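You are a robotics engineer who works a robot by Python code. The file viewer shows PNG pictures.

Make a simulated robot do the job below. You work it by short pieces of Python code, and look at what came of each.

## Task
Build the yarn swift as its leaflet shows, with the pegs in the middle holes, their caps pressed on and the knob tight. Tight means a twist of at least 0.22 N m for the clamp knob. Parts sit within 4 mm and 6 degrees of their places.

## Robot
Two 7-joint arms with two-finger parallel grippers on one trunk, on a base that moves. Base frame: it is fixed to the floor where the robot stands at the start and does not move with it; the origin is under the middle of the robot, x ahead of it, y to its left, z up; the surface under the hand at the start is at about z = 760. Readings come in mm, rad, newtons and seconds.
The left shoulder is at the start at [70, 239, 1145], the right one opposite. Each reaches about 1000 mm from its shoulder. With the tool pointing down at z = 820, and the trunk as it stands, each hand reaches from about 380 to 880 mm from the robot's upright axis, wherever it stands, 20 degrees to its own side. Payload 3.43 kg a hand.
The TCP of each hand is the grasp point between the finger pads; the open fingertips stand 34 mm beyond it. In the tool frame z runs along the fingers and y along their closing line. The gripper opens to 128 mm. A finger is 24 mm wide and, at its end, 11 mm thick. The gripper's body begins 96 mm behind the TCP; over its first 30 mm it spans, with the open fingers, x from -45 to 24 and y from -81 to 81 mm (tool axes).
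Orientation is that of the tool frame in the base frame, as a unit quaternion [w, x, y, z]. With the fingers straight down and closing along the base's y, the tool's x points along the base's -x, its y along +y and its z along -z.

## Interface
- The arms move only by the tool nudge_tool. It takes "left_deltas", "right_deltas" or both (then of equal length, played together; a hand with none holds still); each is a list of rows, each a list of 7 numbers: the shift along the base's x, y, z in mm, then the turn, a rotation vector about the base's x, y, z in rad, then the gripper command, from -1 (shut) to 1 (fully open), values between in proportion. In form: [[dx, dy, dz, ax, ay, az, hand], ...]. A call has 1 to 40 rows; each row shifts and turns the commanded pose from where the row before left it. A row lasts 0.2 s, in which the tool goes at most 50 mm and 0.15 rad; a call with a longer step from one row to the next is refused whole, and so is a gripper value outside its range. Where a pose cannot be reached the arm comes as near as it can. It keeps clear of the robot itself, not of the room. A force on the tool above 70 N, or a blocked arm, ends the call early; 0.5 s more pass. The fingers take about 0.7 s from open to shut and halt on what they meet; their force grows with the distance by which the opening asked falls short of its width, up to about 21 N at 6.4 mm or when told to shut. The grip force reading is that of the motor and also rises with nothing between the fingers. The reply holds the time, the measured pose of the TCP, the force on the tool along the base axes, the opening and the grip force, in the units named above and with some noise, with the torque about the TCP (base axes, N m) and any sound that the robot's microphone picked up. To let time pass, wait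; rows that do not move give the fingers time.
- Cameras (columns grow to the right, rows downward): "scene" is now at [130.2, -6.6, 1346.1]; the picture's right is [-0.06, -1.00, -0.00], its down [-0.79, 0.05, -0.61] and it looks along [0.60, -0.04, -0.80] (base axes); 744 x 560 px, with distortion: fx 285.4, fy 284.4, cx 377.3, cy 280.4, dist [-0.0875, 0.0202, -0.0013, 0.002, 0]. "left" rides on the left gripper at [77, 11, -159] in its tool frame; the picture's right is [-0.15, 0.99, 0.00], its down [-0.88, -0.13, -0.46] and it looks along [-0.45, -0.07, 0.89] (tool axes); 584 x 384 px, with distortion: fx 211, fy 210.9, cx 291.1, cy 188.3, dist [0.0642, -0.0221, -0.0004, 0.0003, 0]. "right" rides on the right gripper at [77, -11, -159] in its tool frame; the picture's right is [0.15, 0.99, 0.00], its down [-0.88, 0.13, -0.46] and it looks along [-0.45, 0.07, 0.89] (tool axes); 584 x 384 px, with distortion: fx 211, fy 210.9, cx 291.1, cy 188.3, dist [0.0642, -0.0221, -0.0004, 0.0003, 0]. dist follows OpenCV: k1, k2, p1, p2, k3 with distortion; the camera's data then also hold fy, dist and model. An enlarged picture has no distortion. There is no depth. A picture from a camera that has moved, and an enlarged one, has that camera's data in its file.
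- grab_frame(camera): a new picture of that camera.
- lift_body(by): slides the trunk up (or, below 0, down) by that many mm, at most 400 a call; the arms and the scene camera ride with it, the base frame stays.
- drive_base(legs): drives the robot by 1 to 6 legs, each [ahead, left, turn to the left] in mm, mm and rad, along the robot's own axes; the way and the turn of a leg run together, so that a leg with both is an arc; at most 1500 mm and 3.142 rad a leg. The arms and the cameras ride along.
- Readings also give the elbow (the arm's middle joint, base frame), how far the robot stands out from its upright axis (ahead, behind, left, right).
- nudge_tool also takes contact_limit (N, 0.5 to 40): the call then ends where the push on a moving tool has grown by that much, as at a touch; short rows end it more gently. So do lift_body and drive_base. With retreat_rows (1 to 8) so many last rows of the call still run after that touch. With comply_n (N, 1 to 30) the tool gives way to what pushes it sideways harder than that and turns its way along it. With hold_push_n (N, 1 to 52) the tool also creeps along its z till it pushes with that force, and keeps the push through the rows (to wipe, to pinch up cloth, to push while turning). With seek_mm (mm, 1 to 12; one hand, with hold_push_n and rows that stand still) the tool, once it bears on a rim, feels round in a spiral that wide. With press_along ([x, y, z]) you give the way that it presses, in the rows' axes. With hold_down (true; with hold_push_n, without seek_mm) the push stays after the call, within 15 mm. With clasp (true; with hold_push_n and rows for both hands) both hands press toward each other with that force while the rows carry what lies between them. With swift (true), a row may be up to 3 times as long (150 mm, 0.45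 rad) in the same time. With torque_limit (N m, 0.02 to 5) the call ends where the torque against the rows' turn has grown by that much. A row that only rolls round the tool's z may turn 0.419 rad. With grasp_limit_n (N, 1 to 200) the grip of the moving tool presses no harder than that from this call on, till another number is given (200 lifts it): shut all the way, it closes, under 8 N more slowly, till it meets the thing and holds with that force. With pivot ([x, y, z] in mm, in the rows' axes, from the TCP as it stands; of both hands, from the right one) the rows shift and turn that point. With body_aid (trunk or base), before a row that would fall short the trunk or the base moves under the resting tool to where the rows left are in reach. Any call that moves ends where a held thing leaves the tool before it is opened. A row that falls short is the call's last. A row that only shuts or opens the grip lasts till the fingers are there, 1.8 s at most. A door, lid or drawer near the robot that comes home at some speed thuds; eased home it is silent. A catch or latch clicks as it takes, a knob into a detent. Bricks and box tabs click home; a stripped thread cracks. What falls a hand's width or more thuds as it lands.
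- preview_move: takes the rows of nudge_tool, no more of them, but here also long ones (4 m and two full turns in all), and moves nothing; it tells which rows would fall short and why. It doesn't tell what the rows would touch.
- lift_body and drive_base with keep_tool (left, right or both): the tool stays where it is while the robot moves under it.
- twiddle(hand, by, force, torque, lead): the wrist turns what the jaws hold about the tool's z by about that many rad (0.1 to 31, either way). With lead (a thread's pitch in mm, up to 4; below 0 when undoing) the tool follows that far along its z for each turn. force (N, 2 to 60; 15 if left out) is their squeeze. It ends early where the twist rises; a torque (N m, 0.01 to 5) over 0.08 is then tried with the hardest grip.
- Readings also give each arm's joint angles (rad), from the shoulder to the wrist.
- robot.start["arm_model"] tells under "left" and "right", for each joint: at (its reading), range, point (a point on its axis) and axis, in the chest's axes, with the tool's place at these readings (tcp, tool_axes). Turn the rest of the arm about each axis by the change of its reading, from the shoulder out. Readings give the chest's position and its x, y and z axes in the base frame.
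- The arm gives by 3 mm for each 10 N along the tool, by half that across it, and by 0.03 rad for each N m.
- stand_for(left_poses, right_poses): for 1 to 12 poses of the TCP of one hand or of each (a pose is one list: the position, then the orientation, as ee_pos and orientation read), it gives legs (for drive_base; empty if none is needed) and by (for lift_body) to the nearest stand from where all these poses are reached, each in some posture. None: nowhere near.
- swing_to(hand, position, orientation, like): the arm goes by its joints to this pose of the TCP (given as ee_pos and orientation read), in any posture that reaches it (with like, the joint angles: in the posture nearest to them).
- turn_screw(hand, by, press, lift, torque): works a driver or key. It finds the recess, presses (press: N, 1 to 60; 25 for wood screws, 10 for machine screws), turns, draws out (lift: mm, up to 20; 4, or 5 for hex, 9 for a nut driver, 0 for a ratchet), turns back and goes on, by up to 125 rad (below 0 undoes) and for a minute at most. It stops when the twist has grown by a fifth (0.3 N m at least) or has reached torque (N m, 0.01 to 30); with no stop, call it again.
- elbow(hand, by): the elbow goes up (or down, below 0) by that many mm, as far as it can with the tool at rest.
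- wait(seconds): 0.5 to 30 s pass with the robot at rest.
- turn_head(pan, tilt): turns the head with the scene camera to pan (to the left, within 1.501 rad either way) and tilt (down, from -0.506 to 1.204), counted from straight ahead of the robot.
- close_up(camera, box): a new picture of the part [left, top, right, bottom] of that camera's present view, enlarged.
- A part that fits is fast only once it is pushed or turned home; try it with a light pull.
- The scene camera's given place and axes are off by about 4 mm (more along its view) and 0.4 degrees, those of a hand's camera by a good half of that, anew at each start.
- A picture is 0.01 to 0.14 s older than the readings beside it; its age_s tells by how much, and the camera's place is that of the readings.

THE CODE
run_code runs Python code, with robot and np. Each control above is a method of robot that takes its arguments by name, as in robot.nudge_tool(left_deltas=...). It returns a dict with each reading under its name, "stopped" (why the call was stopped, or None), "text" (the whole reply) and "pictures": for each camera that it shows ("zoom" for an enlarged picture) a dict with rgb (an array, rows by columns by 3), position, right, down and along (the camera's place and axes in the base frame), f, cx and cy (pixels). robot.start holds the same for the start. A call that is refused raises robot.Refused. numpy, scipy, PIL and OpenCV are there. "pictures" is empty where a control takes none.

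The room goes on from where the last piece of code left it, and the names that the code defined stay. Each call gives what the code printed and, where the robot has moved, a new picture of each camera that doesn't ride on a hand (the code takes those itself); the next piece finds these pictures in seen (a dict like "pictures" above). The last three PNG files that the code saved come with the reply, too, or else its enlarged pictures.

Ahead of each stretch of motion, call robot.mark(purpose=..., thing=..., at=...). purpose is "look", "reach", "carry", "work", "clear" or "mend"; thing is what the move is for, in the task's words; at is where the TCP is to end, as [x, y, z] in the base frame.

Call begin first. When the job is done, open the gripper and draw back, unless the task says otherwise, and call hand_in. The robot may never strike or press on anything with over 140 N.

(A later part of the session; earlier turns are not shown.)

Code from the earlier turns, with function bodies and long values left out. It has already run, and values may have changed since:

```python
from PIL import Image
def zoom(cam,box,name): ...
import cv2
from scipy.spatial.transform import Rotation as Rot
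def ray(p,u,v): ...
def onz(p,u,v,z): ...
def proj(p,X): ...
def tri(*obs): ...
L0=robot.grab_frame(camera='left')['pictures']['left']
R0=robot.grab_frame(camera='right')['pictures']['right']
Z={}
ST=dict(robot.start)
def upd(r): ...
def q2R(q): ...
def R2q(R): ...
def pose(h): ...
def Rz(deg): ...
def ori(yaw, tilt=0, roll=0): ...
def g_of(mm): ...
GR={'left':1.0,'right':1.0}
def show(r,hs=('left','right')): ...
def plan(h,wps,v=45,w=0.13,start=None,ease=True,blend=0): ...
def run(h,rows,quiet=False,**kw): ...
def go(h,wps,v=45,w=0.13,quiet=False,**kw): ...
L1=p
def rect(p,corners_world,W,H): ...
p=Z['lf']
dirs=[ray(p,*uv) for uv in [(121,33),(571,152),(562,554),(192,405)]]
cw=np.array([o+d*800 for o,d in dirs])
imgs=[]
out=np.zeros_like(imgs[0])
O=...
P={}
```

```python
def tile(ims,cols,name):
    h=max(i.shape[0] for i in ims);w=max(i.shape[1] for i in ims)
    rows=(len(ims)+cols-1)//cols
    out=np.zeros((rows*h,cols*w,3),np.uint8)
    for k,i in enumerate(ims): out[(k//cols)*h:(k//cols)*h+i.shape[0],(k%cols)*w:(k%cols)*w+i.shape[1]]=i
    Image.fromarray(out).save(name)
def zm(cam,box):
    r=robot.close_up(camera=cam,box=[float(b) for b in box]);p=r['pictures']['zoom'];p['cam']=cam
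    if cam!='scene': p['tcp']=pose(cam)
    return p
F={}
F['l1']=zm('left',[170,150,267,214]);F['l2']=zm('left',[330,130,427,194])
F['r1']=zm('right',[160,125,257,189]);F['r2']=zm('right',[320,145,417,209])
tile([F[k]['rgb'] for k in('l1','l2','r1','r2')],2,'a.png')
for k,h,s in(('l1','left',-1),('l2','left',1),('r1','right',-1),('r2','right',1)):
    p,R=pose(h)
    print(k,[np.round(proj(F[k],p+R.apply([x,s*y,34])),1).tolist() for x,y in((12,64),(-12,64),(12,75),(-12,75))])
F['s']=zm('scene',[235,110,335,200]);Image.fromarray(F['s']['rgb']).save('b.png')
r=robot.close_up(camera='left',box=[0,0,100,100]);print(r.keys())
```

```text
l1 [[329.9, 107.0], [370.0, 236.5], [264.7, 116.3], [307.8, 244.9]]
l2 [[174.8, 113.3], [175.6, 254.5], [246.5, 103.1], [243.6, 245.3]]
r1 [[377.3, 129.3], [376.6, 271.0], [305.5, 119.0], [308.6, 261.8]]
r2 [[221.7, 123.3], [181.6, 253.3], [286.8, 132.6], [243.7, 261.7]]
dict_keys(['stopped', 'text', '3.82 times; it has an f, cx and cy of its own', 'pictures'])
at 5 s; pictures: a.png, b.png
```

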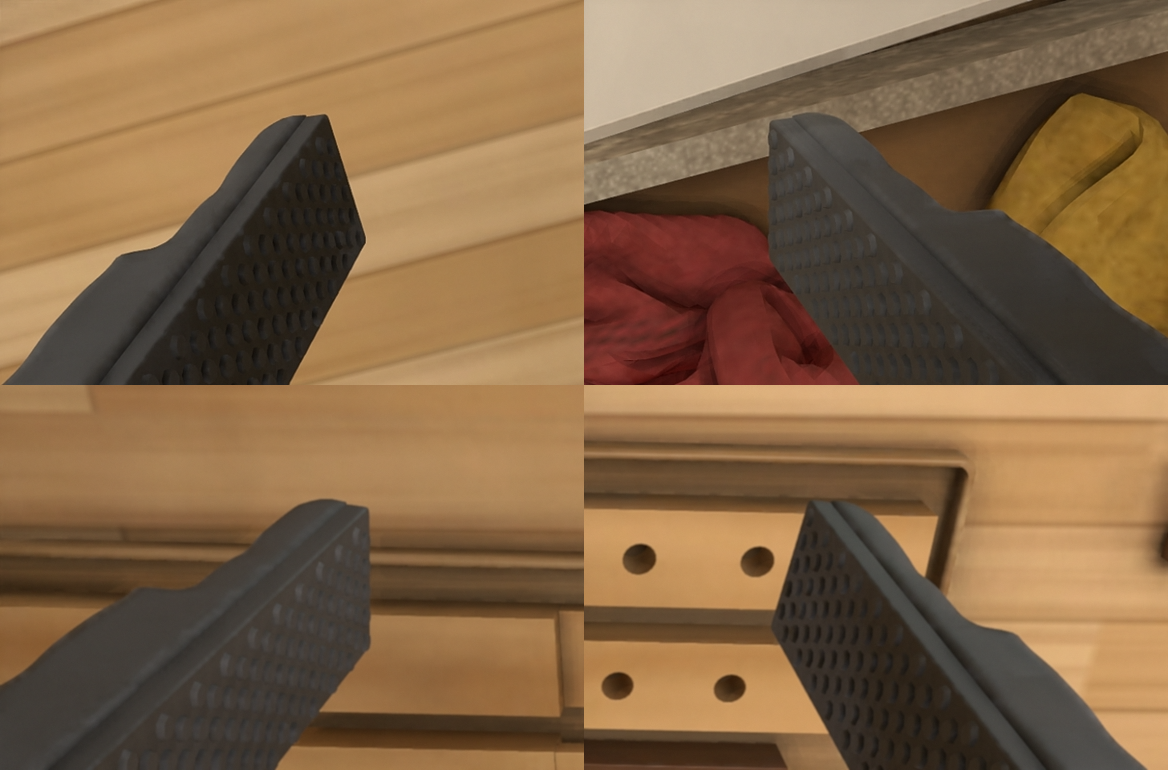

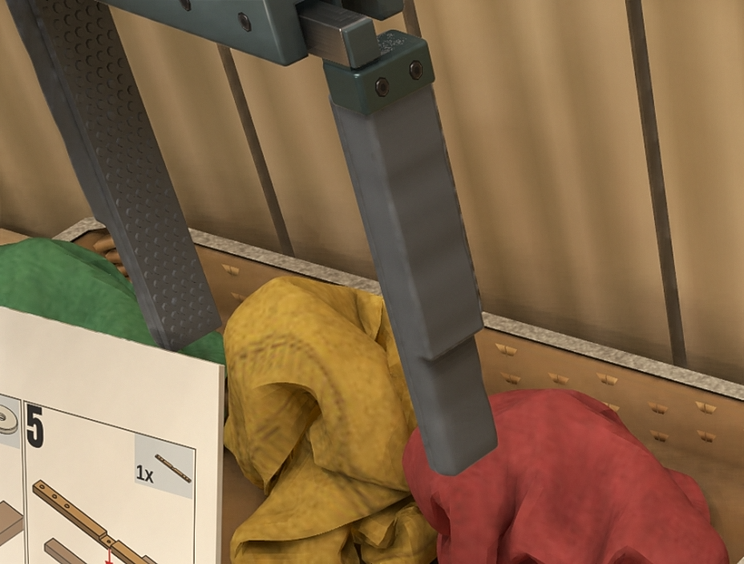

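```python
np.set_printoptions(precision=4,suppress=True,linewidth=150)
for i in range(4):
    p=zm('right',[160,125,257,189]);print(p['position'],p['right'],p['along'])
print(R0['position'],R0['right'],R0['along'])
for i in range(3):
    p=zm('scene',[160,125,257,189]);print(p['position'],p['right'],p['along'])
print(ST['right_ee_pos'],ST['right_orientation'],ST['chest position'],ST['chest axes'],ST['robot x, y, heading'])
np.set_printoptions(precision=2,suppress=True,linewidth=150)
AM=robot.start['arm_model']
def fk(h,q,all_=False):
    m=AM[h];R=np.eye(3);t=np.zeros(3);pts=[];ax=[]
    for i in range(7):
        a=np.array(m['axis'][i]);a/=np.linalg.norm(a);c=np.array(m['point'][i])
        pts.append(R@c+t);ax.append(R@a)
        Ri=Rot.from_rotvec(a*(q[i]-m['at'][i])).as_matrix()
        t=R@(c-Ri@c)+t;R=R@Ri
    T=R@np.array(m['tcp'])+t;RT=R@np.array(m['tool_axes']).T
    return (T,RT,np.array(pts),np.array(ax)) if all_ else (T,RT)
def chest(): return np.array(ST['chest position']),np.array(ST['chest axes']).T
c,C=chest()
for h in('left','right'):
    T,RT,pts,ax=fk(h,ST[h+'_joint angles'],True);print(h,C@T+c,ST[h+'_ee_pos']);print(pts)
T,RT,pts,ax=fk('right',[0]*7,True);print(T,RT,pts,ax)
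zoom('scene',[0,0,744,560],'a.png')
```

```text
[ 324.5 -344.9 1228.9] [-0.1481  0.989   0.0019] [ 0.4491  0.0689 -0.8909]
[ 324.5 -344.9 1228.9] [-0.1481  0.989   0.0019] [ 0.4491  0.0689 -0.8909]
[ 324.5 -344.9 1228.9] [-0.1481  0.989   0.0019] [ 0.4491  0.0689 -0.8909]
[ 324.5 -344.9 1228.9] [-0.1481  0.989   0.0019] [ 0.4491  0.0689 -0.8909]
[ 324.5 -348.8 1228.7] [-0.1479  0.989   0.0026] [ 0.4502  0.0696 -0.8902]
[ 115.3   43.5 1344.5] [ 0.5662 -0.8243 -0.0008] [ 0.4994  0.3438 -0.7953]
[ 115.3   43.5 1344.5] [ 0.5662 -0.8243 -0.0008] [ 0.4994  0.3438 -0.7953]
[ 115.3   43.5 1344.5] [ 0.5662 -0.8243 -0.0008] [ 0.4994  0.3438 -0.7953]
[400.7, -334.8, 1068.0] [-0.001, 0.0, 1.0, 0.0] [2.5, -0.1, 1142.8] [[1.0, 0.0, -0.0024], [0.0, 1.0, -0.0007], [0.0024, 0.0007, 1.0]] [-2.3, 1.7, 0.001]
left [ 433.58  523.09 1051.5 ] [438.6, 523.1, 1050.1]
[[ 65.7  164.8    0.4 ]
 [ 65.7  241.     0.3 ]
 [ 81.69 368.56   2.44]
 [148.66 662.13  20.31]
 [249.16 637.06  64.33]
 [430.34 523.54 146.1 ]
 [430.53 523.42  91.1 ]]
right [ 395.33 -333.95 1070.15] [400.7, -334.8, 1068.0]
[[  65.7  -161.7     0.8 ]
 [  65.7  -237.9     0.9 ]
 [  83.68 -331.16   87.48]
 [ 157.21 -541.61  290.72]
 [ 249.27 -483.64  261.8 ]
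 [ 392.04 -333.74  164.06]
 [ 392.24 -333.78  109.06]]
[   69.24  -239.21 -1000.16] [[-1.  0.  0.]
 [ 0.  1. -0.]
 [-0. -0. -1.]] [[  65.7  -161.7     0.8 ]
 [  65.7  -237.9     0.9 ]
 [  66.23 -238.11 -127.62]
 [  99.89 -238.49 -427.39]
 [  67.59 -238.65 -535.24]
 [  68.43 -238.94 -764.16]
 [  68.59 -239.01 -819.16]] [[ 0. -1.  0.]
 [-1.  0. -0.]
 [ 0. -0. -1.]
 [-0. -1.  0.]
 [ 0. -0. -1.]
 [-0. -1.  0.]
 [ 0. -0. -1.]]
at 5 s; pictures: a.png
```

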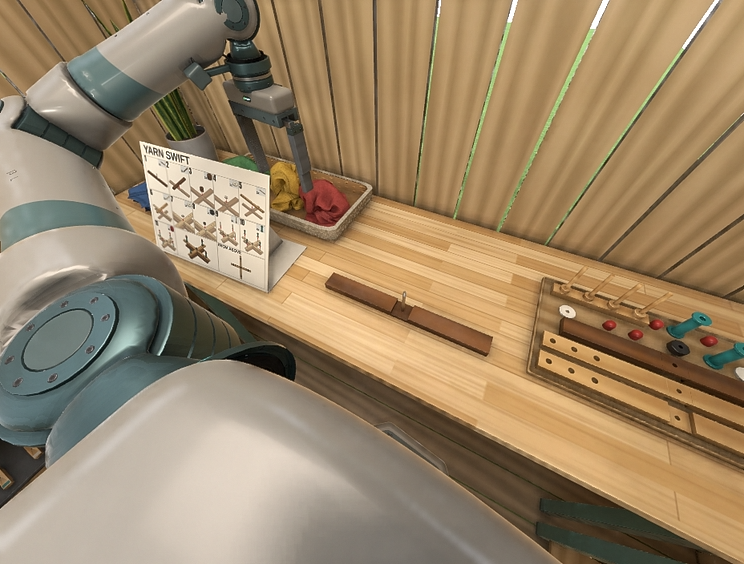

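```python
def PO(p,R): return [*map(float,p),*map(float,R2q(R))]
A0=[PO([628,-330,800],ori(97)),PO([715,-565,800],ori(0)),PO([663,-156,798],ori(0)),PO([521,-383,800],ori(97)),PO([467,198,800],ori(7)),PO([467,198,900],ori(7)),PO([427,193,900],ori(97)),PO([427,193,900],ori(45))]
print(robot.stand_for(right_poses=A0)['text'])
for yaw in (0,45,90):
  A1=[PO([714,-130,870],ori(0)),PO([714,-130,920],ori(0)),PO([780,-570,850],ori(0)),PO([780,-570,930],ori(0))]+[PO([x,y,z],ori(yaw)) for x,y in((400,386),(454,0),(620,220),(234,166)) for z in (920,1020)]
  print(yaw,robot.stand_for(right_poses=A1)['text'])
for x,y in((400,386),(454,0),(620,220),(234,166),(780,-570)):
    for yaw in (0,45,90):
        print(x,y,yaw,robot.stand_for(right_poses=[PO([x,y,z],ori(yaw)) for z in (920,1020)])['text'])
```

```text
legs: [[150.0, 0.0, 0.0]]
by: 0.0
0 legs: [[75.0, -75.0, 0.0], [0.0, 0.0, 0.524]]
by: 0.0
45 legs: [[75.0, -75.0, 0.0], [0.0, 0.0, 0.524]]
by: 0.0
90 legs: [[75.0, -75.0, 0.0], [0.0, 0.0, 0.524]]
by: 0.0
400 386 0 legs: [[0.0, 150.0, 0.0]]
by: 0.0
400 386 45 legs: [[0.0, 150.0, 0.0]]
by: 0.0
400 386 90 legs: [[0.0, 150.0, 0.0]]
by: 0.0
454 0 0 legs: []
by: 0.0
454 0 45 legs: []
by: 0.0
454 0 90 legs: []
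by: 0.0
620 220 0 legs: [[75.0, 75.0, 0.0]]
by: 0.0
620 220 45 legs: [[75.0, 75.0, 0.0]]
by: 0.0
620 220 90 legs: [[75.0, 75.0, 0.0]]
by: 0.0
234 166 0 legs: [[-75.0, 0.0, 0.0]]
by: 0.0
234 166 45 legs: []
by: 0.0
234 166 90 legs: []
by: 0.0
780 -570 0 legs: [[150.0, -150.0, 0.0]]
by: 0.0
780 -570 45 legs: [[150.0, -150.0, 0.0]]
by: 0.0
780 -570 90 legs: [[150.0, -150.0, 0.0]]
by: 0.0
at 5 s; pictures: scene
```

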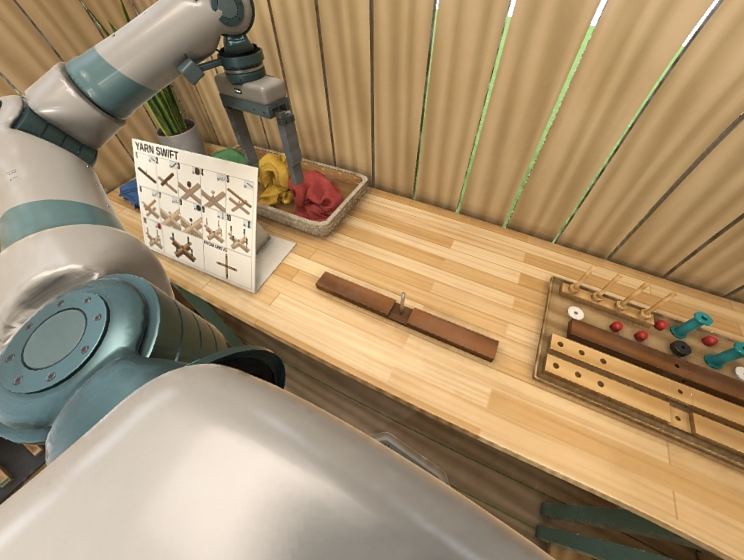

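```python
for k in Z: Z[k]['cam']={'L':'left','R':'right','S':'scene','l':'scene'}[k[0]]
robot.mark(purpose='clear',thing='leaflet',at=[440,523,1115])
r=go('left',[([440,523,1115],ori(0),1)],v=35)
robot.mark(purpose='reach',thing='cross foot in the tray',at=[513,-224,1068])
r=upd(robot.drive_base(legs=[[11,-60,0.367]]));show(r);print(r['robot x, y, heading'],r['chest position'])
r=upd(robot.turn_head(pan=-0.42,tilt=0.95))
```

```text
t 6.4 stopped: None
left [ 438.9  521.4 1117.3] ypr [-0.34  0.11 -0.11] F [0.8, 0.6, 0.9] T [0.02, -0.01, -0.01] gap 128.1 gf 0.1
   q [2.094, 1.386, -1.578, 1.887, 1.84, -2.016, 0.555] elb [166.1, 656.7, 1201.1]
  * left joints allow a turn about the tool's z of : [3.491, -2.443]
t 8.1 stopped: None
left [ 242.5  589.4 1117.9] ypr [20.98 -0.07 -0.25] F [0.4, 0.1, 0.5] T [0.0, -0.02, -0.05] gap 128.1 gf 0.0
   q [2.094, 1.386, -1.578, 1.888, 1.838, -2.016, 0.555] elb [-60.1, 611.9, 1200.1]
right [ 514.9 -223.  1068.3] ypr [21.32  0.11  0.02] F [-0.4, 0.5, 1.0] T [-0.01, -0.03, 0.02] gap 128.0 gf 0.0
   q [-0.213, 2.328, 0.326, 2.316, 2.176, -1.121, 0.813] elb [370.6, -504.4, 1437.0]
[19.2, -59.5, 0.373] [23.8, -55.3, 1147.1]
at 10 s; pictures: scene
```

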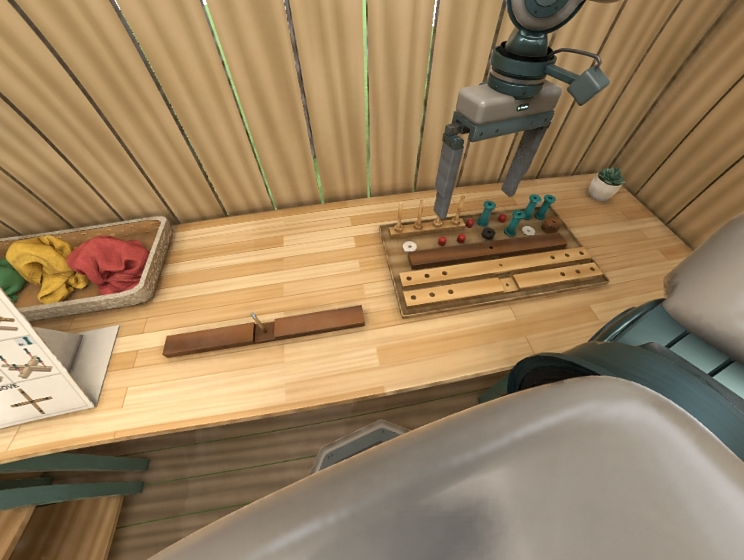

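```python
SZ={'scene':(744,560),'left':(584,384),'right':(584,384)}
def frame(cam):
    p=robot.grab_frame(camera=cam)['pictures'][cam];p['cam']=cam
    if cam!='scene':p['tcp']=pose(cam)
    return p
def look(cam,X,k=6,fr=None):
    fr=fr or frame(cam);u,v=proj(fr,X);W,H=SZ[cam];w,h=W/k,H/k
    l=np.clip(u-w/2,0,W-w);t=np.clip(v-h/2,0,H-h)
    return zm(cam,[l,t,l+w,t+h])
S2=frame('scene');R2=frame('right');L2=frame('left')
Z['S2a']=look('scene',[660,-240,790]);Z['S2b']=look('scene',[680,-480,790]);Z['S2c']=look('scene',[540,-250,780]);Z['S2d']=look('scene',[560,-500,780])
Z['S2e']=look('scene',[427,193,810]);Z['S2f']=look('scene',[427,193,780],3.2)
tile([Z[k]['rgb'] for k in('S2a','S2b','S2c','S2d')],2,'a.png')
tile([R2['rgb'],L2['rgb']],2,'b.png')
tile([Z[k]['rgb'] for k in('S2e','S2f')],2,'c.png')
```

```text
at 10 s; pictures: a.png, b.png, c.png
```

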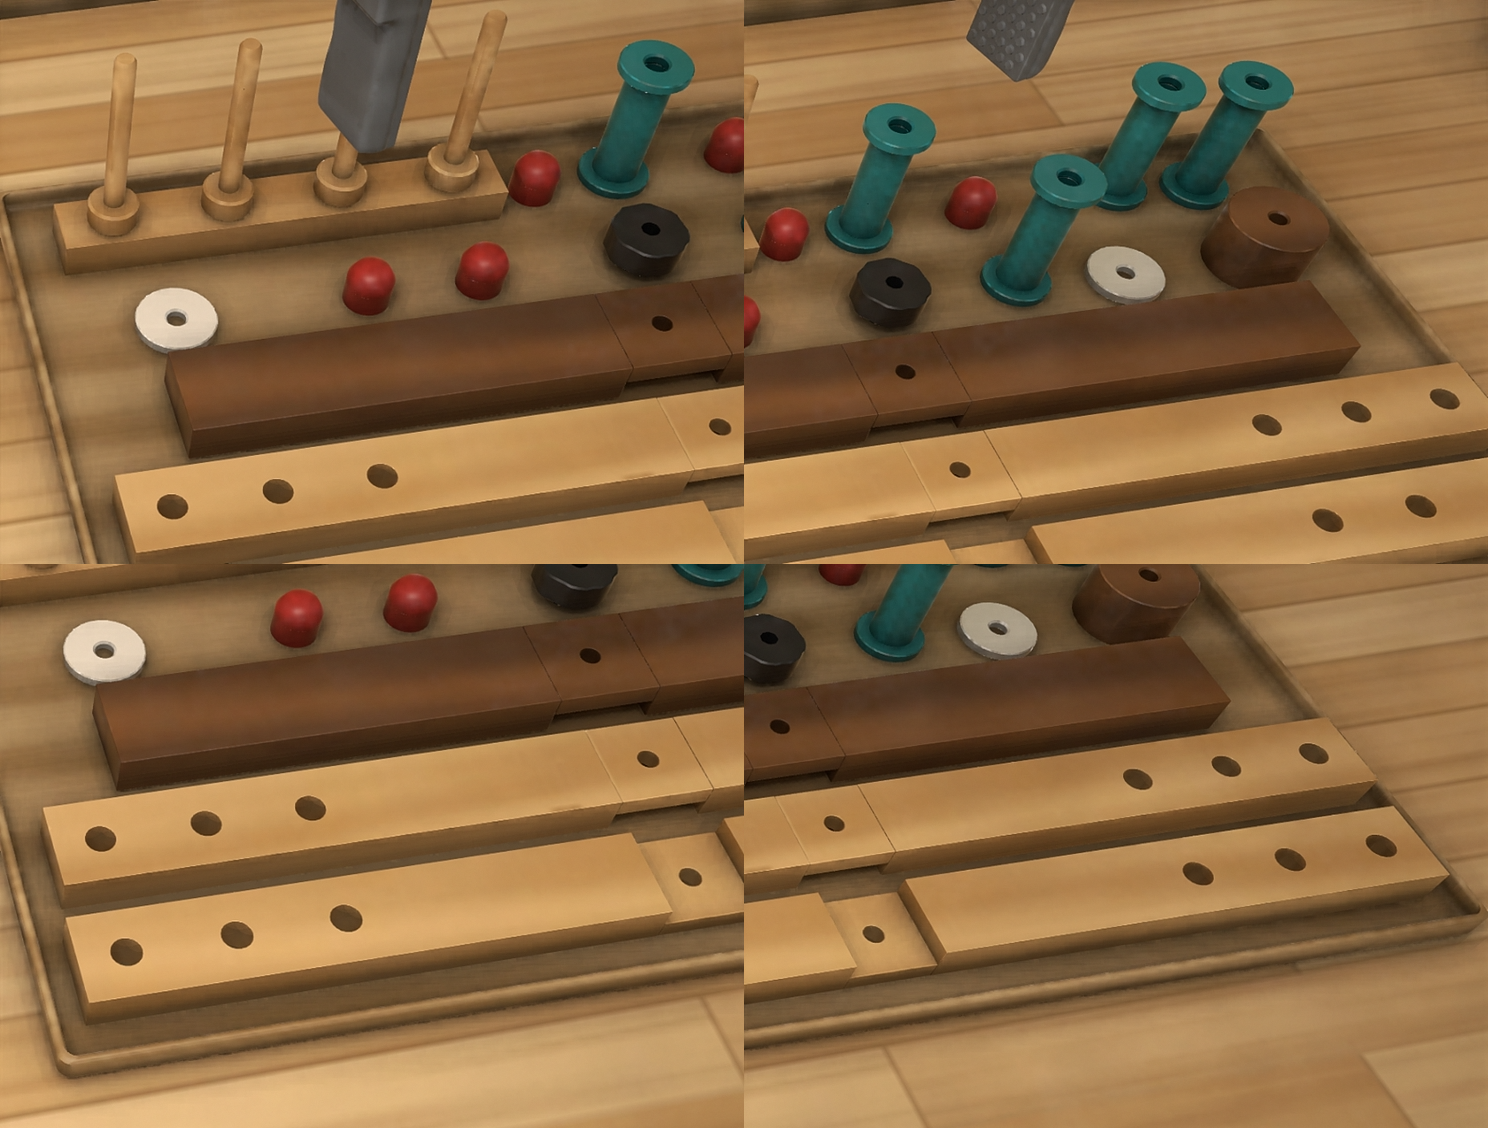

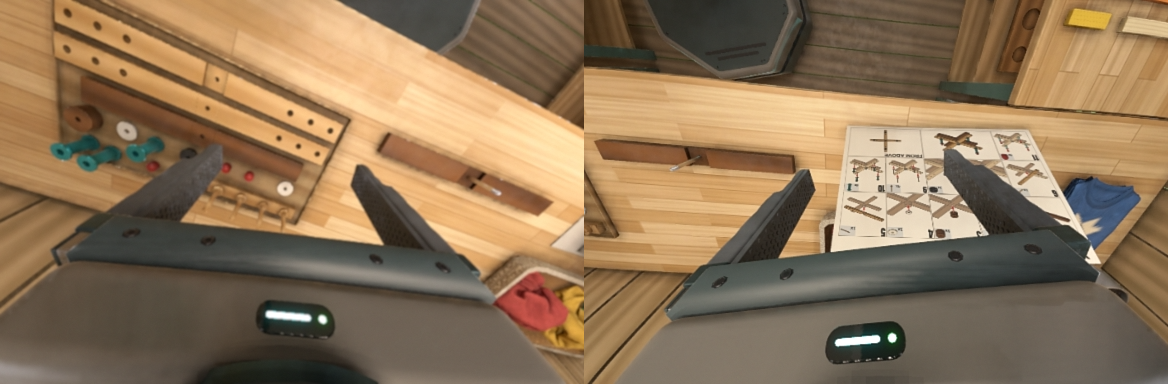

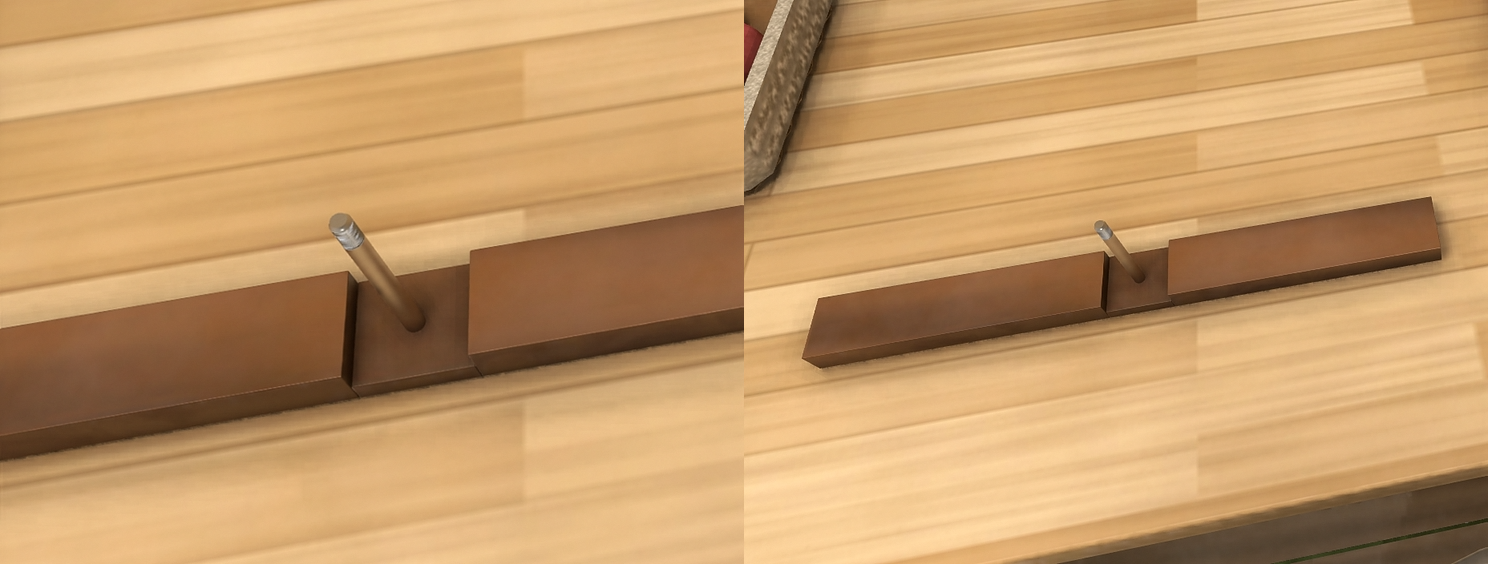

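```python
Z['R2a']=zm('right',[45,0,205,105]);Z['R2b']=zm('right',[185,55,345,160]);Z['R2c']=zm('right',[45,90,205,195]);Z['R2d']=zm('right',[195,130,355,235])
Z['R2e']=look('right',[427,193,810]);Z['R2f']=look('right',[427,193,780],3)
Z['L2e']=look('left',[427,193,810]);Z['L2f']=look('left',[427,193,780],2.7)
tile([Z[k]['rgb'] for k in('R2a','R2b','R2c','R2d')],2,'a.png')
tile([Z[k]['rgb'] for k in('R2e','R2f','L2e','L2f')],2,'b.png')
```

```text
at 10 s; pictures: a.png, b.png
```

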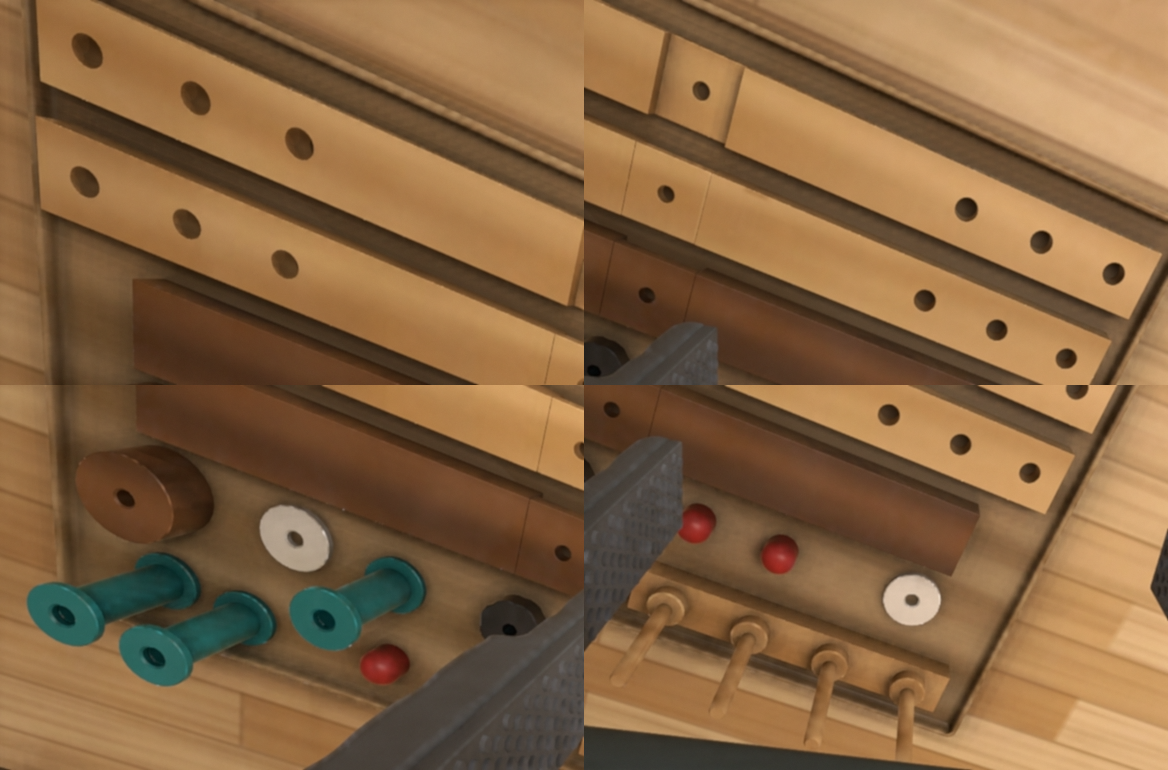

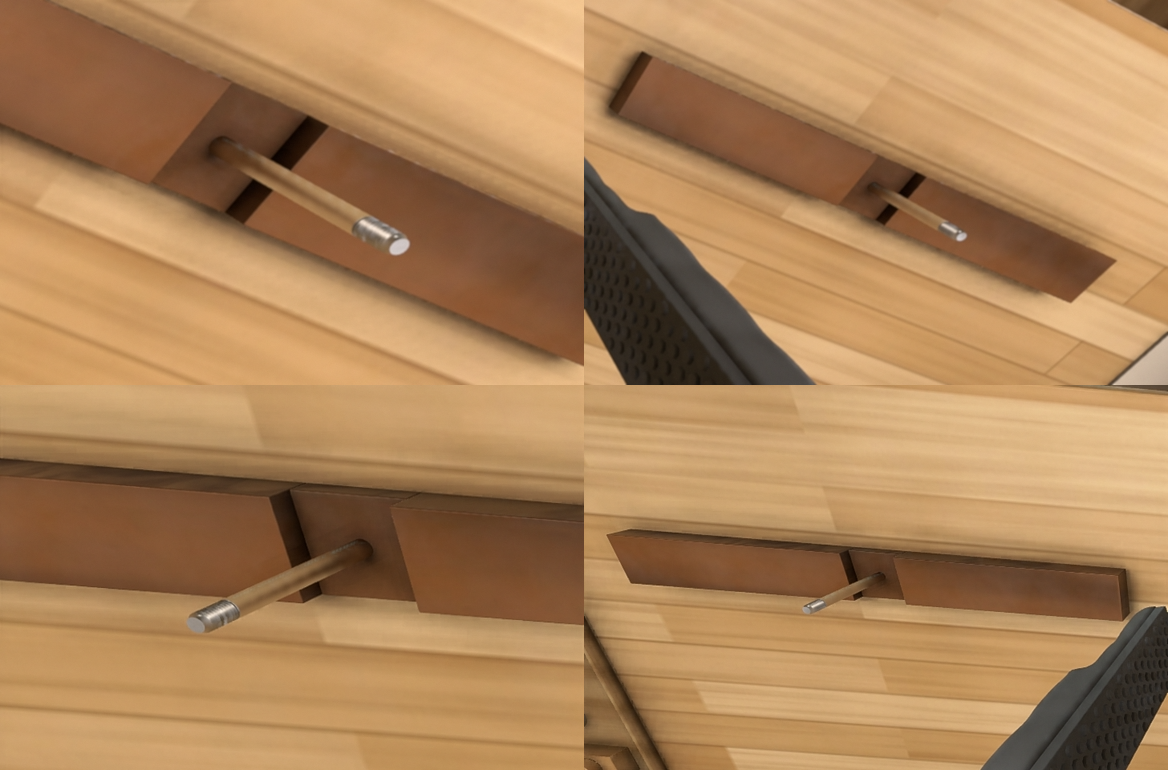

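```python
from scipy.optimize import least_squares
def add(name,*obs): O.setdefault(name,[]).extend(obs)
O['bolt_top']=[('S0e',307,190),('L1b',196,238),('R0b',474,285),('S1a',378,199),('S2e',340,221),('R2e',400,246.5),('L2e',196,624-385)]
add('hb',('S2a',662,324),('S2b',905-744,372),('R2b',647-584,295.5),('R2c',563,553-385))
add('hu',('S2a',720,427),('S2b',960-744,470),('R2b',666-584,194))
add('hl',('S2c',690,877-564),('S2d',874-744,934-564),('R2b',701-584,91))
add('u_L3',('S2c',100.5,839-564),('R2b',1066-584,358));add('u_L2',('S2c',206,823-564),('R2b',996.5-584,330));add('u_L1',('S2c',310,808-564),('R2b',925-584,300))
add('l_L3',('S2c',126.5,952-564),('R2b',1113-584,273.5));add('l_L2',('S2c',237,935-564),('R2b',1041-584,242));add('l_L1',('S2c',346,918-564),('R2b',966-584,209))
add('u_R1',('S2d',1137.5-744,779-564),('R2a',285,264));add('u_R2',('S0d',461,202),('S2d',1226-744,766-564),('R2a',187,224));add('u_R3',('S0d',545,189),('S2d',1313.5-744,753.5-564),('R2a',85,182))
add('l_R1',('S0d',439.5,305),('S2d',1198-744,874-564),('R2a',299.5,144));add('l_R2',('S0d',528.5,291),('S2d',1290-744,860-564),('R2a',195.5,98));add('l_R3',('S2d',1381-744,846-564),('R2a',87,50.5))
add('w1',('S2a',176.5,318.5),('R2d',912-584,600-385));add('w2',('S2b',1125.5-744,272.5),('R2c',294.5,539-385))
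add('knob',('S2b',894-744,282));add('sp1',('S2b',899.5-744,126));add('sp2',('S2b',1069-744,178),('R2c',324,619-385));add('sp3',('S2b',1169-744,83),('R2c',154,657-385))
add('sp4',('S2b',1259-744,82),('R2c',63,614-385),('L0a',109,330));add('spacer',('S2b',1279-744,218),('R2c',124,498-385),('L0a',104,205))
add('f_c1',('S2f',802-744,358),('L2f',1119-584,570-385),('R2f',1116-584,260));add('f_c2',('S2f',819-744,298),('L2f',1122-584,621-385),('R2f',1073-584,303))
add('f_c3',('S2f',1432-744,197),('L2f',632-584,583-385),('R2f',619-584,115));add('f_c4',('S2f',1440-744,248),('L2f',607-584,535-385),('R2f',651-584,56))
add('f_n1',('S0e',301,351),('S2e',341,377),('L2e',392,506-385),('S1a',287,327));add('f_n2',('S0e',304,245),('S2e',348,271),('L2e',418,612-385),('S1a',334,240),('R2e',247,223),('L1b',461,211))
add('f_n3',('S0e',426,222),('S2e',470,251),('L2e',301,603-385),('S1a',443,286),('R2e',152,184),('L1b',346,250));add('f_n4',('S0e',428,326),('S2e',469,354),('L2e',269,496-385),('S1a',400,376),('R2e',232,82),('L1b',264,125))
O['b_c1']=[('S0c',112,133),('L0c',515,313),('S2a',171,353),('R2d',954-584,575-385)]
O['b_c2']=[('S0c',137,207),('L0c',497,251),('S2a',192,430),('R2d',979-584,514-385)]
O['b_c3']=[('S2b',1309-744,280),('R2c',136,432-385),('L0a',67,141)]
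O['b_c4']=[('S2b',1360-744,345),('R2a',133,281),('S0d',460,141)]
O['u_c1']=[('S2c',44,808-564),('R2d',1047-584,513-385),('S0c',64,253)];O['u_c2']=[('S2c',63,885-564),('R2d',1074-584,455-385),('S0c',87,327)]
O['u_c3']=[('S2d',1327-744,717-564),('R2a',42,209),('S0d',555,155)];O['u_c4']=[('S2d',1376-744,778-564),('R2a',37,118),('S0d',607,215)]
O['l_c1']=[('S2c',66,918-564),('R2b',1128-584,318),('S0c',92,359)];O['l_c2']=[('S2c',87,1003-564),('R2b',1162-584,255),('S0c',118,441)]
for k in('peg1','peg2','peg3','peg4'): O.pop(k)
def blob(p,u,v,rad=22):
    g=p['rgb'].astype(float).sum(2);u0,v0=int(round(u)),int(round(v))
    if u0<rad or v0<rad or u0+rad>=g.shape[1] or v0+rad>=g.shape[0]: return u,v
    w=cv2.GaussianBlur(g[v0-rad:v0+rad+1,u0-rad:u0+rad+1],(0,0),0.7)
    bg=np.median(np.r_[w[0],w[-1],w[:,0],w[:,-1]]);fg=np.percentile(w[rad-4:rad+5,rad-4:rad+5],80)
    m=(w<(bg+fg)/2).astype(np.uint8);n,lab=cv2.connectedComponents(m);l=lab[rad,rad]
    if l==0: return u,v
    ys,xs=np.nonzero(lab==l)
    if xs.min()==0 or ys.min()==0 or xs.max()==2*rad or ys.max()==2*rad: return u,v
    return xs.mean()+u0-rad,ys.mean()+v0-rad
for k in O:
    if k[:3] in('u_L','u_R','l_L','l_R') or k in('hb','hu','hl'):
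        new=[]
        for a,u,v in O[k]:
            uu,vv=blob(Z[a],u,v); new.append((a,uu,vv) if np.hypot(uu-u,vv-v)<2.5 else (a,u,v))
        O[k]=new
def Rc(p):
    M=np.array([p['right'],p['down'],p['along']]).T;U,_,V=np.linalg.svd(M);return U@V
# given camera pose in the tool frame
for h,fs in(('left',[L2,F['l1']]),('right',[R2,F['r1']])):
    for f in fs:
        p,R=f['tcp'];print(h,R.inv().apply(f['position']-p),(R.inv().as_matrix()@Rc(f)).T.round(4).tolist())
FO=[('l1',326,115,1,-1),('l1',366,241,-1,-1),('l2',185,121,1,1),('l2',185,258,-1,1),('r1',369,122,1,-1),('r1',370,259,-1,-1),('r2',225,116,1,1),('r2',188,241,-1,1)]
CAL={c:np.zeros(6) for c in SZ}
def cor(p,cal=None):
    c=(cal or CAL)[p['cam']];R=Rc(p);q=dict(p);q['position']=p['position']+R@c[:3]
    R2=R@Rot.from_rotvec(c[3:]/1000).as_matrix();q['right'],q['down'],q['along']=R2.T;return q
def pj(q,X):
    d=np.asarray(X)-q['position'];z=d@q['along'];return np.array([q['f']*(d@q['right'])/z+q['cx'],q['f']*(d@q['down'])/z+q['cy']])
EXTRA=[]
def bundle(verbose=True):
    names=[k for k in O if len(O[k])>=2]
    x0=np.r_[CAL['scene'],CAL['left'],CAL['right'],11.3,np.concatenate([tri(*[(cor(Z[a]),u,v) for a,u,v in O[k]])[0] for k in names])]
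    def res(x):
        cal={'scene':x[:6],'left':x[6:12],'right':x[12:18]};hw=x[18];X=dict(zip(names,x[19:].reshape(-1,3)))
        C={a:cor(Z[a],cal) for a in {o[0] for k in names for o in O[k]}}
        r=[(pj(C[a],X[k])-(u,v)) for k in names for a,u,v in O[k]]
        for a,u,v,sx,sy in FO:
            p,R=F[a]['tcp'];r.append((pj(cor(F[a],cal),p+R.apply([sx*hw,sy*64,33.7]))-(u,v))/2.5)
        r.append(x[:6]/[3,3,5,5,5,5]);r.append(x[6:12]/[2,2,3,3,3,3]);r.append(x[12:18]/[2,2,3,3,3,3])
        for f in EXTRA: r.append(np.atleast_1d(f(X)))
        return np.concatenate(r)
    s=least_squares(res,x0,loss='soft_l1',f_scale=1.0)
    x=s.x;CAL['scene'],CAL['left'],CAL['right']=x[:6].copy(),x[6:12].copy(),x[12:18].copy()
    cov=np.linalg.inv(s.jac.T@s.jac);sd=np.sqrt(np.diag(cov))
    print('cal',CAL,'hw',x[18]);print('sd',sd[:18])
    for i,k in enumerate(names):
        P[k]=x[19+3*i:22+3*i].copy()
        if verbose: print(k,P[k],sd[19+3*i:22+3*i],[round(float(np.linalg.norm(pj(cor(Z[a]),P[k])-(u,v))),1) for a,u,v in O[k]])
bundle()
```

```text
left [  76.36    9.31 -159.84] [[-0.1459, 0.9893, -0.0022], [-0.8819, -0.1311, -0.4528], [-0.4482, -0.0641, 0.8916]]
left [  78.2    10.16 -159.74] [[-0.1468, 0.9892, -0.002], [-0.8808, -0.1316, -0.4549], [-0.4502, -0.065, 0.8905]]
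right [  75.13  -11.21 -161.86] [[0.1448, 0.9895, -0.0027], [-0.8813, 0.1277, -0.455], [-0.4498, 0.0682, 0.8905]]
right [  76.52  -10.1  -160.75] [[0.1481, 0.989, -0.0016], [-0.8802, 0.1311, -0.4561], [-0.4508, 0.0689, 0.8899]]
cal {'scene': array([-0.42, -1.66,  5.82, -3.8 ,  2.24,  5.03]), 'left': array([-0.03, -0.89,  2.88,  1.26, -2.3 , -2.43]), 'right': array([ 1.18,  1.97,  2.81,  2.59, -5.1 ,  1.44])} hw 11.418667897094654
sd [0.94 1.18 0.59 1.92 1.47 0.63 0.34 0.4  0.63 1.5  0.96 0.86 0.31 0.43 0.57 1.63 0.8  0.53]
bolt_top [428.77 191.65 850.85] [0.35 0.35 0.63] [0.3, 1.0, 3.8, 2.0, 0.2, 2.1, 0.7]
hb [ 632.51 -369.19  783.53] [0.61 0.62 1.05] [0.1, 0.1, 0.2, 1.4, 0.2, 0.0, 0.2, 0.4]
hu [ 576.16 -379.03  779.82] [0.56 0.62 1.01] [0.1, 0.1, 0.1, 1.4, 0.4, 0.0, 0.3]
hl [ 520.91 -382.72  770.85] [0.5  0.58 0.96] [0.2, 0.1, 0.2, 1.6, 0.3, 0.3, 0.3]
u_L3 [ 547.42 -140.39  779.64] [0.45 0.37 0.87] [0.4, 0.1, 1.3, 0.2, 0.1]
u_L2 [ 552.91 -185.27  779.42] [0.46 0.39 0.89] [0.5, 0.2, 1.1, 1.2, 0.3, 0.3]
u_L1 [ 558.42 -230.1   779.26] [0.48 0.43 0.92] [0.5, 0.4, 1.1, 0.5, 0.3, 0.6]
l_L3 [ 492.26 -143.96  779.97] [0.46 0.35 0.91] [0.3, 0.3, 0.2, 0.1]
l_L2 [ 497.69 -188.78  779.85] [0.47 0.37 0.92] [0.4, 0.3, 1.3, 0.1, 0.3]
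l_L1 [ 503.07 -233.57  779.91] [0.48 0.41 0.93] [0.3, 0.2, 1.4, 0.1, 0.3]
u_R1 [ 594.05 -528.07  780.04] [0.58 0.99 1.14] [0.1, 0.1, 0.2, 0.1]
l_R3 [ 549.58 -621.38  780.01] [0.83 1.45 1.53] [0.0, 1.6, 0.4, 0.4]
w1 [ 663.44 -157.73  765.55] [0.53 0.44 1.04] [0.5, 0.3, 0.5, 1.7, 0.1, 0.7]
w2 [ 707.68 -510.91  766.62] [0.73 1.13 1.31] [0.7, 0.2, 1.1, 0.4]
knob [ 692.78 -382.28  781.43] [0.76 0.93 1.27] [0.3, 0.2, 0.4]
sp1 [ 749.69 -385.34  830.48] [0.89 0.99 1.23] [0.7, 0.2, 0.4]
sp2 [ 707.31 -454.11  831.64] [0.7  0.87 1.05] [0.6, 0.8, 0.8, 0.7]
sp3 [ 774.22 -529.46  830.35] [0.86 1.14 1.17] [0.2, 0.1, 0.6, 0.3]
b_c1 [ 628.61 -148.83  782.18] [1.28 0.65 1.83] [0.2, 2.5, 1.5, 4.6]
b_c2 [ 584.68 -152.98  782.63] [0.89 0.44 1.38] [0.6, 9.0, 0.5, 1.6]
f_c1 [377.27 407.77 777.51] [0.56 0.65 1.02] [0.8, 1.1, 1.3, 5.8, 0.4]
f_c2 [420.91 412.78 779.6 ] [0.53 0.64 1.04] [0.1, 1.0, 0.2, 0.6, 0.6]
f_c3 [480.28 -23.14 778.3 ] [0.65 0.7  1.06] [0.6, 1.2, 1.3, 0.5, 1.5]
f_c4 [436.32 -29.71 778.36] [0.53 0.56 0.88] [0.2, 0.4, 1.0, 0.8, 0.9]
u_R2 [ 599.51 -572.96  779.9 ] [0.99 1.44 1.64] [0.1, 0.2, 0.2]
u_R3 [ 604.82 -617.7   779.86] [1.04 1.64 1.71] [0.1, 0.3, 0.3]
l_R1 [ 538.69 -531.54  780.4 ] [0.75 1.14 1.45] [0.2, 0.1, 0.1]
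l_R2 [ 543.97 -576.23  780.44] [0.78 1.29 1.49] [0.1, 0.2, 0.1]
sp4 [ 772.1  -574.09  830.2 ] [0.88 1.3  1.22] [0.8, 0.4, 0.3]
spacer [ 716.5  -581.43  791.16] [0.74 1.28 1.26] [0.4, 0.1, 0.3]
f_n1 [403.29 211.98 778.46] [0.44 0.4  0.8 ] [0.7, 0.9, 0.1, 0.9]
f_n2 [446.77 217.58 779.71] [0.36 0.37 0.71] [0.5, 0.6, 1.3, 0.5, 0.2, 0.5]
f_n3 [453.33 171.86 779.81] [0.43 0.41 0.81] [1.0, 1.0, 1.1, 3.0, 1.1, 2.5]
f_n4 [409.59 165.7  779.02] [0.36 0.37 0.68] [0.3, 0.4, 0.7, 1.4, 0.4, 0.9]
b_c3 [ 681.   -585.22  783.39] [0.68 1.3  1.29] [0.7, 1.1, 0.4]
b_c4 [ 638.84 -592.57  780.46] [1.4  2.1  2.46] [1.3, 0.4, 1.3]
u_c1 [ 563.02 -118.22  781.73] [0.81 0.44 1.3 ] [1.0, 0.8, 0.5]
u_c2 [ 525.86 -122.78  778.9 ] [0.68 0.38 1.2 ] [0.1, 0.5, 0.2]
u_c3 [ 627.65 -636.23  778.4 ] [1.42 2.14 2.13] [0.9, 1.0, 0.7]
u_c4 [ 588.75 -640.75  778.15] [1.17 2.44 2.71] [1.7, 0.2, 1.7]
l_c1 [ 509.24 -122.13  780.01] [0.63 0.37 1.16] [0.1, 0.0, 0.1]
l_c2 [ 470.14 -126.16  779.8 ] [0.6  0.41 1.15] [0.5, 0.8, 1.2]
at 10 s; pictures: none, as the robot has not moved
```

```python
from scipy.spatial.transform import Slerp
def smooth(h,wps,v=45,w=0.135,rad=40,start=None,g0=None,acc=22):
    """flowing path through wps=[(pos,R,grip)], rounded corners, eased ends"""
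    p0,R0=start if start is not None else pose(h);g=GR[h] if g0 is None else g0
    ps=[np.array(p0,float)];Rs=[R0];gs=[g]
    for wp in wps:
        ps.append(np.array(wp[0],float));Rs.append(wp[1] if wp[1] is not None else Rs[-1]);gs.append(wp[2] if len(wp)>2 and wp[2] is not None else gs[-1])
    L=[max(np.linalg.norm(ps[i+1]-ps[i]),(Rs[i+1]*Rs[i].inv()).magnitude()*v/w,1e-3) for i in range(len(ps)-1)]
    s=np.r_[0,np.cumsum(L)];T=s[-1]
    rv=np.array([(R*R0.inv()).as_rotvec() for R in Rs]);ps=np.array(ps)
    def at(x):
        r=min(rad,x,T-x);xs=np.linspace(x-r,x+r,21) if r>0 else np.array([x])
        return np.array([np.interp(xs,s,ps[:,k]).mean() for k in range(3)]),Rot.from_rotvec([np.interp(xs,s,rv[:,k]).mean() for k in range(3)])*R0,np.interp(x,s,gs)
    n=1
    while True:
        st=np.array([min(v,acc*(i+0.7),acc*(n-i-0.3)) for i in range(n)])
        if st.sum()>=T: break
        n+=1
    xs=np.cumsum(st)*T/st.sum();xs[-1]=T
    rows=[];p,R=ps[0],R0
    for x in xs:
        p1,R1,g1=at(x);rows.append([*map(float,p1-p),*map(float,(R1*R.inv()).as_rotvec()),float(g1)]);p,R=p1,R1
    return rows
def flow(h,wps,quiet=False,v=45,w=0.135,rad=40,acc=22,**kw):
    rows=smooth(h,wps,v,w,rad,acc=acc)
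    pv=robot.preview_move(**{h+'_deltas':rows})['text']
    if 'every row is in reach' not in pv: print('PREVIEW:',pv);raise RuntimeError('out of reach')
    return run(h,rows,quiet,**kw)
def uv(yaw): a=np.radians(yaw);return np.array([-np.sin(a),np.cos(a),0]),np.array([np.cos(a),np.sin(a),0])
uT,vT=uv(6.86);uF,vF=uv(7.73)
for n,(u,v) in dict(c1=(370,268),c2=(484,253),c3=(537,162)).items(): print(n,onz(cor(Z['S2a']),u,v,782))
G=P['hb']+38*uT;G[2]=799
print(G)
robot.mark(purpose='reach',thing='cross foot',at=G.tolist())
r=flow('right',[([G[0]-8,G[1]+8,880],ori(96.86),g_of(48)),([G[0],G[1],835],ori(96.86),g_of(48))],rad=25)
R3=frame('right');Z['R3a']=zm('right',[190,70,390,201.5]);Z['R3b']=look('right',P['hb'])
tile([R3['rgb'],Z['R3a']['rgb'],Z['R3b']['rgb']],2,'a.png')
p,R=pose('right');print(R.inv().apply(R3['position']-p))
```

```text
c1 [ 674.48 -246.51  782.  ]
c2 [ 680.91 -300.71  782.  ]
c3 [ 739.21 -339.95  782.  ]
[ 627.97 -331.47  799.  ]
t 13.6 stopped: None
right [ 628.  -332.7  837.6] ypr [96.81 -0.08 -0.09] F [-0.5, -0.8, 1.1] T [0.01, 0.0, 0.0] gap 48.7 gf 0.1
   q [-0.749, 2.012, 0.271, 2.035, 1.648, -0.962, -0.653] elb [453.5, -554.5, 1265.6]
  * right joints allow a turn about the tool's z of : [4.014, -2.269]
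[  76.09  -11.78 -161.68]
at 14 s; pictures: scene, a.png
```

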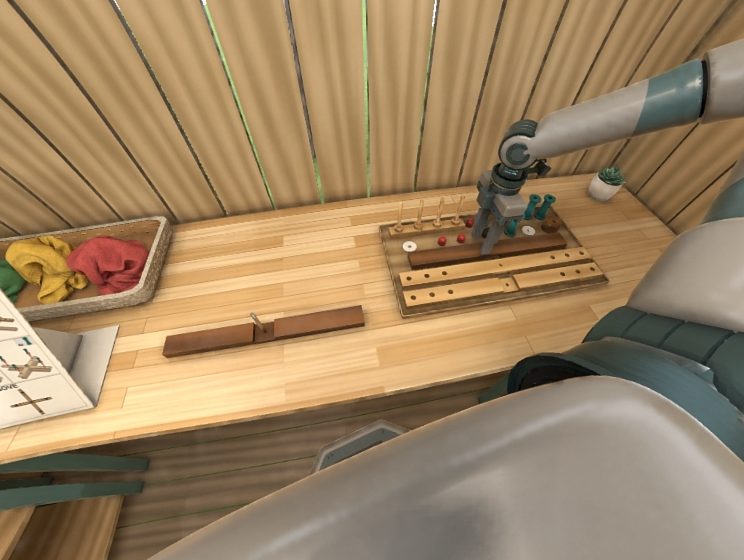

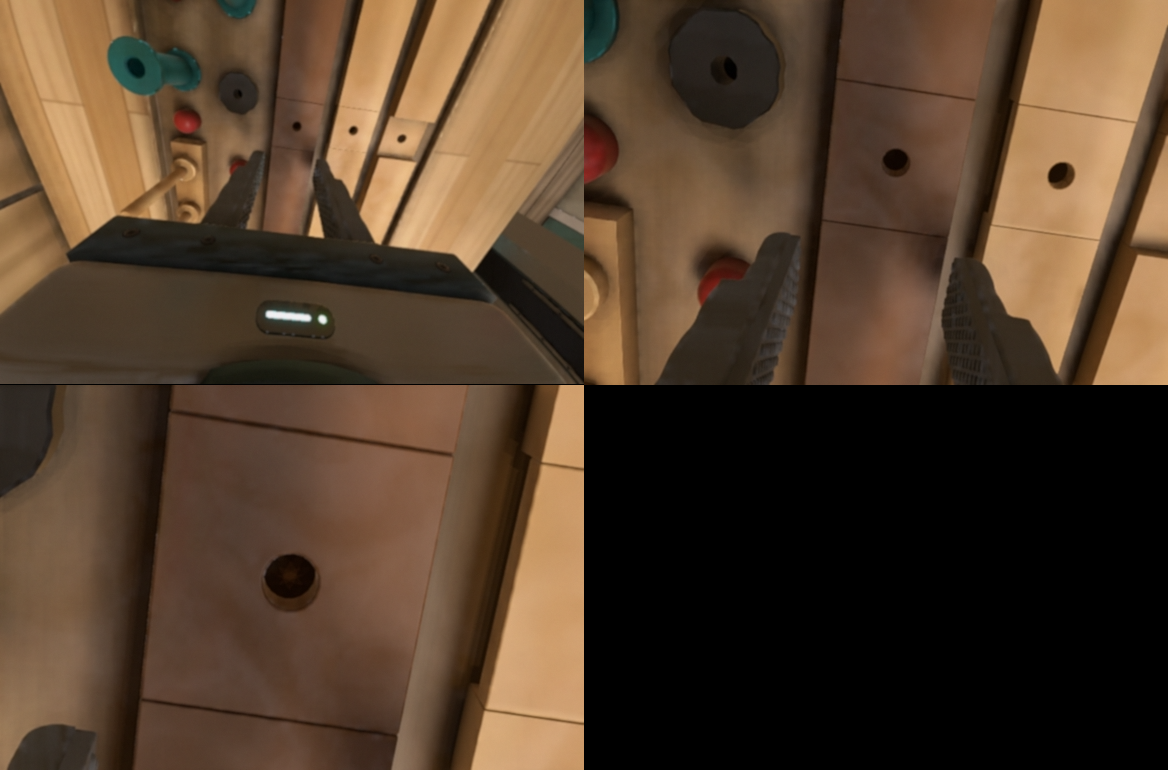

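```python
HE={'left':[],'right':[]}
def he_add(f):
    p,R=f['tcp'];HE[f['cam']].append((R.inv().apply(f['position']-p),R.inv()*Rot.from_matrix(Rc(f))))
for f in(L2,F['l1'],R2,F['r1'],R3): he_add(f)
L0['cam']='left';R0['cam']='right'
for f,h in((L0,'left'),(R0,'right')):
    f['tcp']=(np.array(robot.start[h+'_ee_pos']),q2R(robot.start[h+'_orientation']));he_add(f)
def tcp_of(f):
    s=HE[f['cam']];t=np.mean([a for a,b in s],0);Rm=Rot.concatenate([b for a,b in s]).mean()
    R=Rot.from_matrix(Rc(f))*Rm.inv();return f['position']-R.apply(t),R
for h in HE: print(h,np.array([a for a,b in HE[h]]))
print('pred hb',pj(cor(Z['R3b']),P['hb']),'hu',pj(cor(Z['R3a']),P['hu']),'knob',pj(cor(Z['R3a']),P['knob']))
Z['R3c']=zm('right',[245,135,342,199]);Z['R3d']=look('right',P['hu']+[-25,0,0]);Z['R3e']=look('right',P['knob']);Z['R3f']=look('right',P['sp1'])
tile([Z[k]['rgb'] for k in('R3c','R3d','R3e','R3f')],2,'a.png')
p,R=tcp_of(R3);print(p)
for sx,sy in((1,-1),(-1,-1),(1,1),(-1,1)): print(pj(cor(Z['R3c']),p+R.apply([sx*11.4,sy*24.3,33.7])))
Z['S3']=look('scene',G);Image.fromarray(Z['S3']['rgb']).save('b.png')
```

```text
left [[  76.36    9.31 -159.84]
 [  78.2    10.16 -159.74]
 [  77.2    11.07 -159.22]]
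right [[  75.13  -11.21 -161.86]
 [  76.52  -10.1  -160.75]
 [  76.09  -11.78 -161.68]
 [  74.52  -11.38 -160.57]]
pred hb [291.31 176.69] hu [478.55 165.91] knob [139.21  59.  ]
[ 628.9  -332.93  838.15]
[131.31  92.51]
[118.65 225.97]
[436.59 135.33]
[409.37 264.8 ]
at 14 s; pictures: a.png, b.png
```

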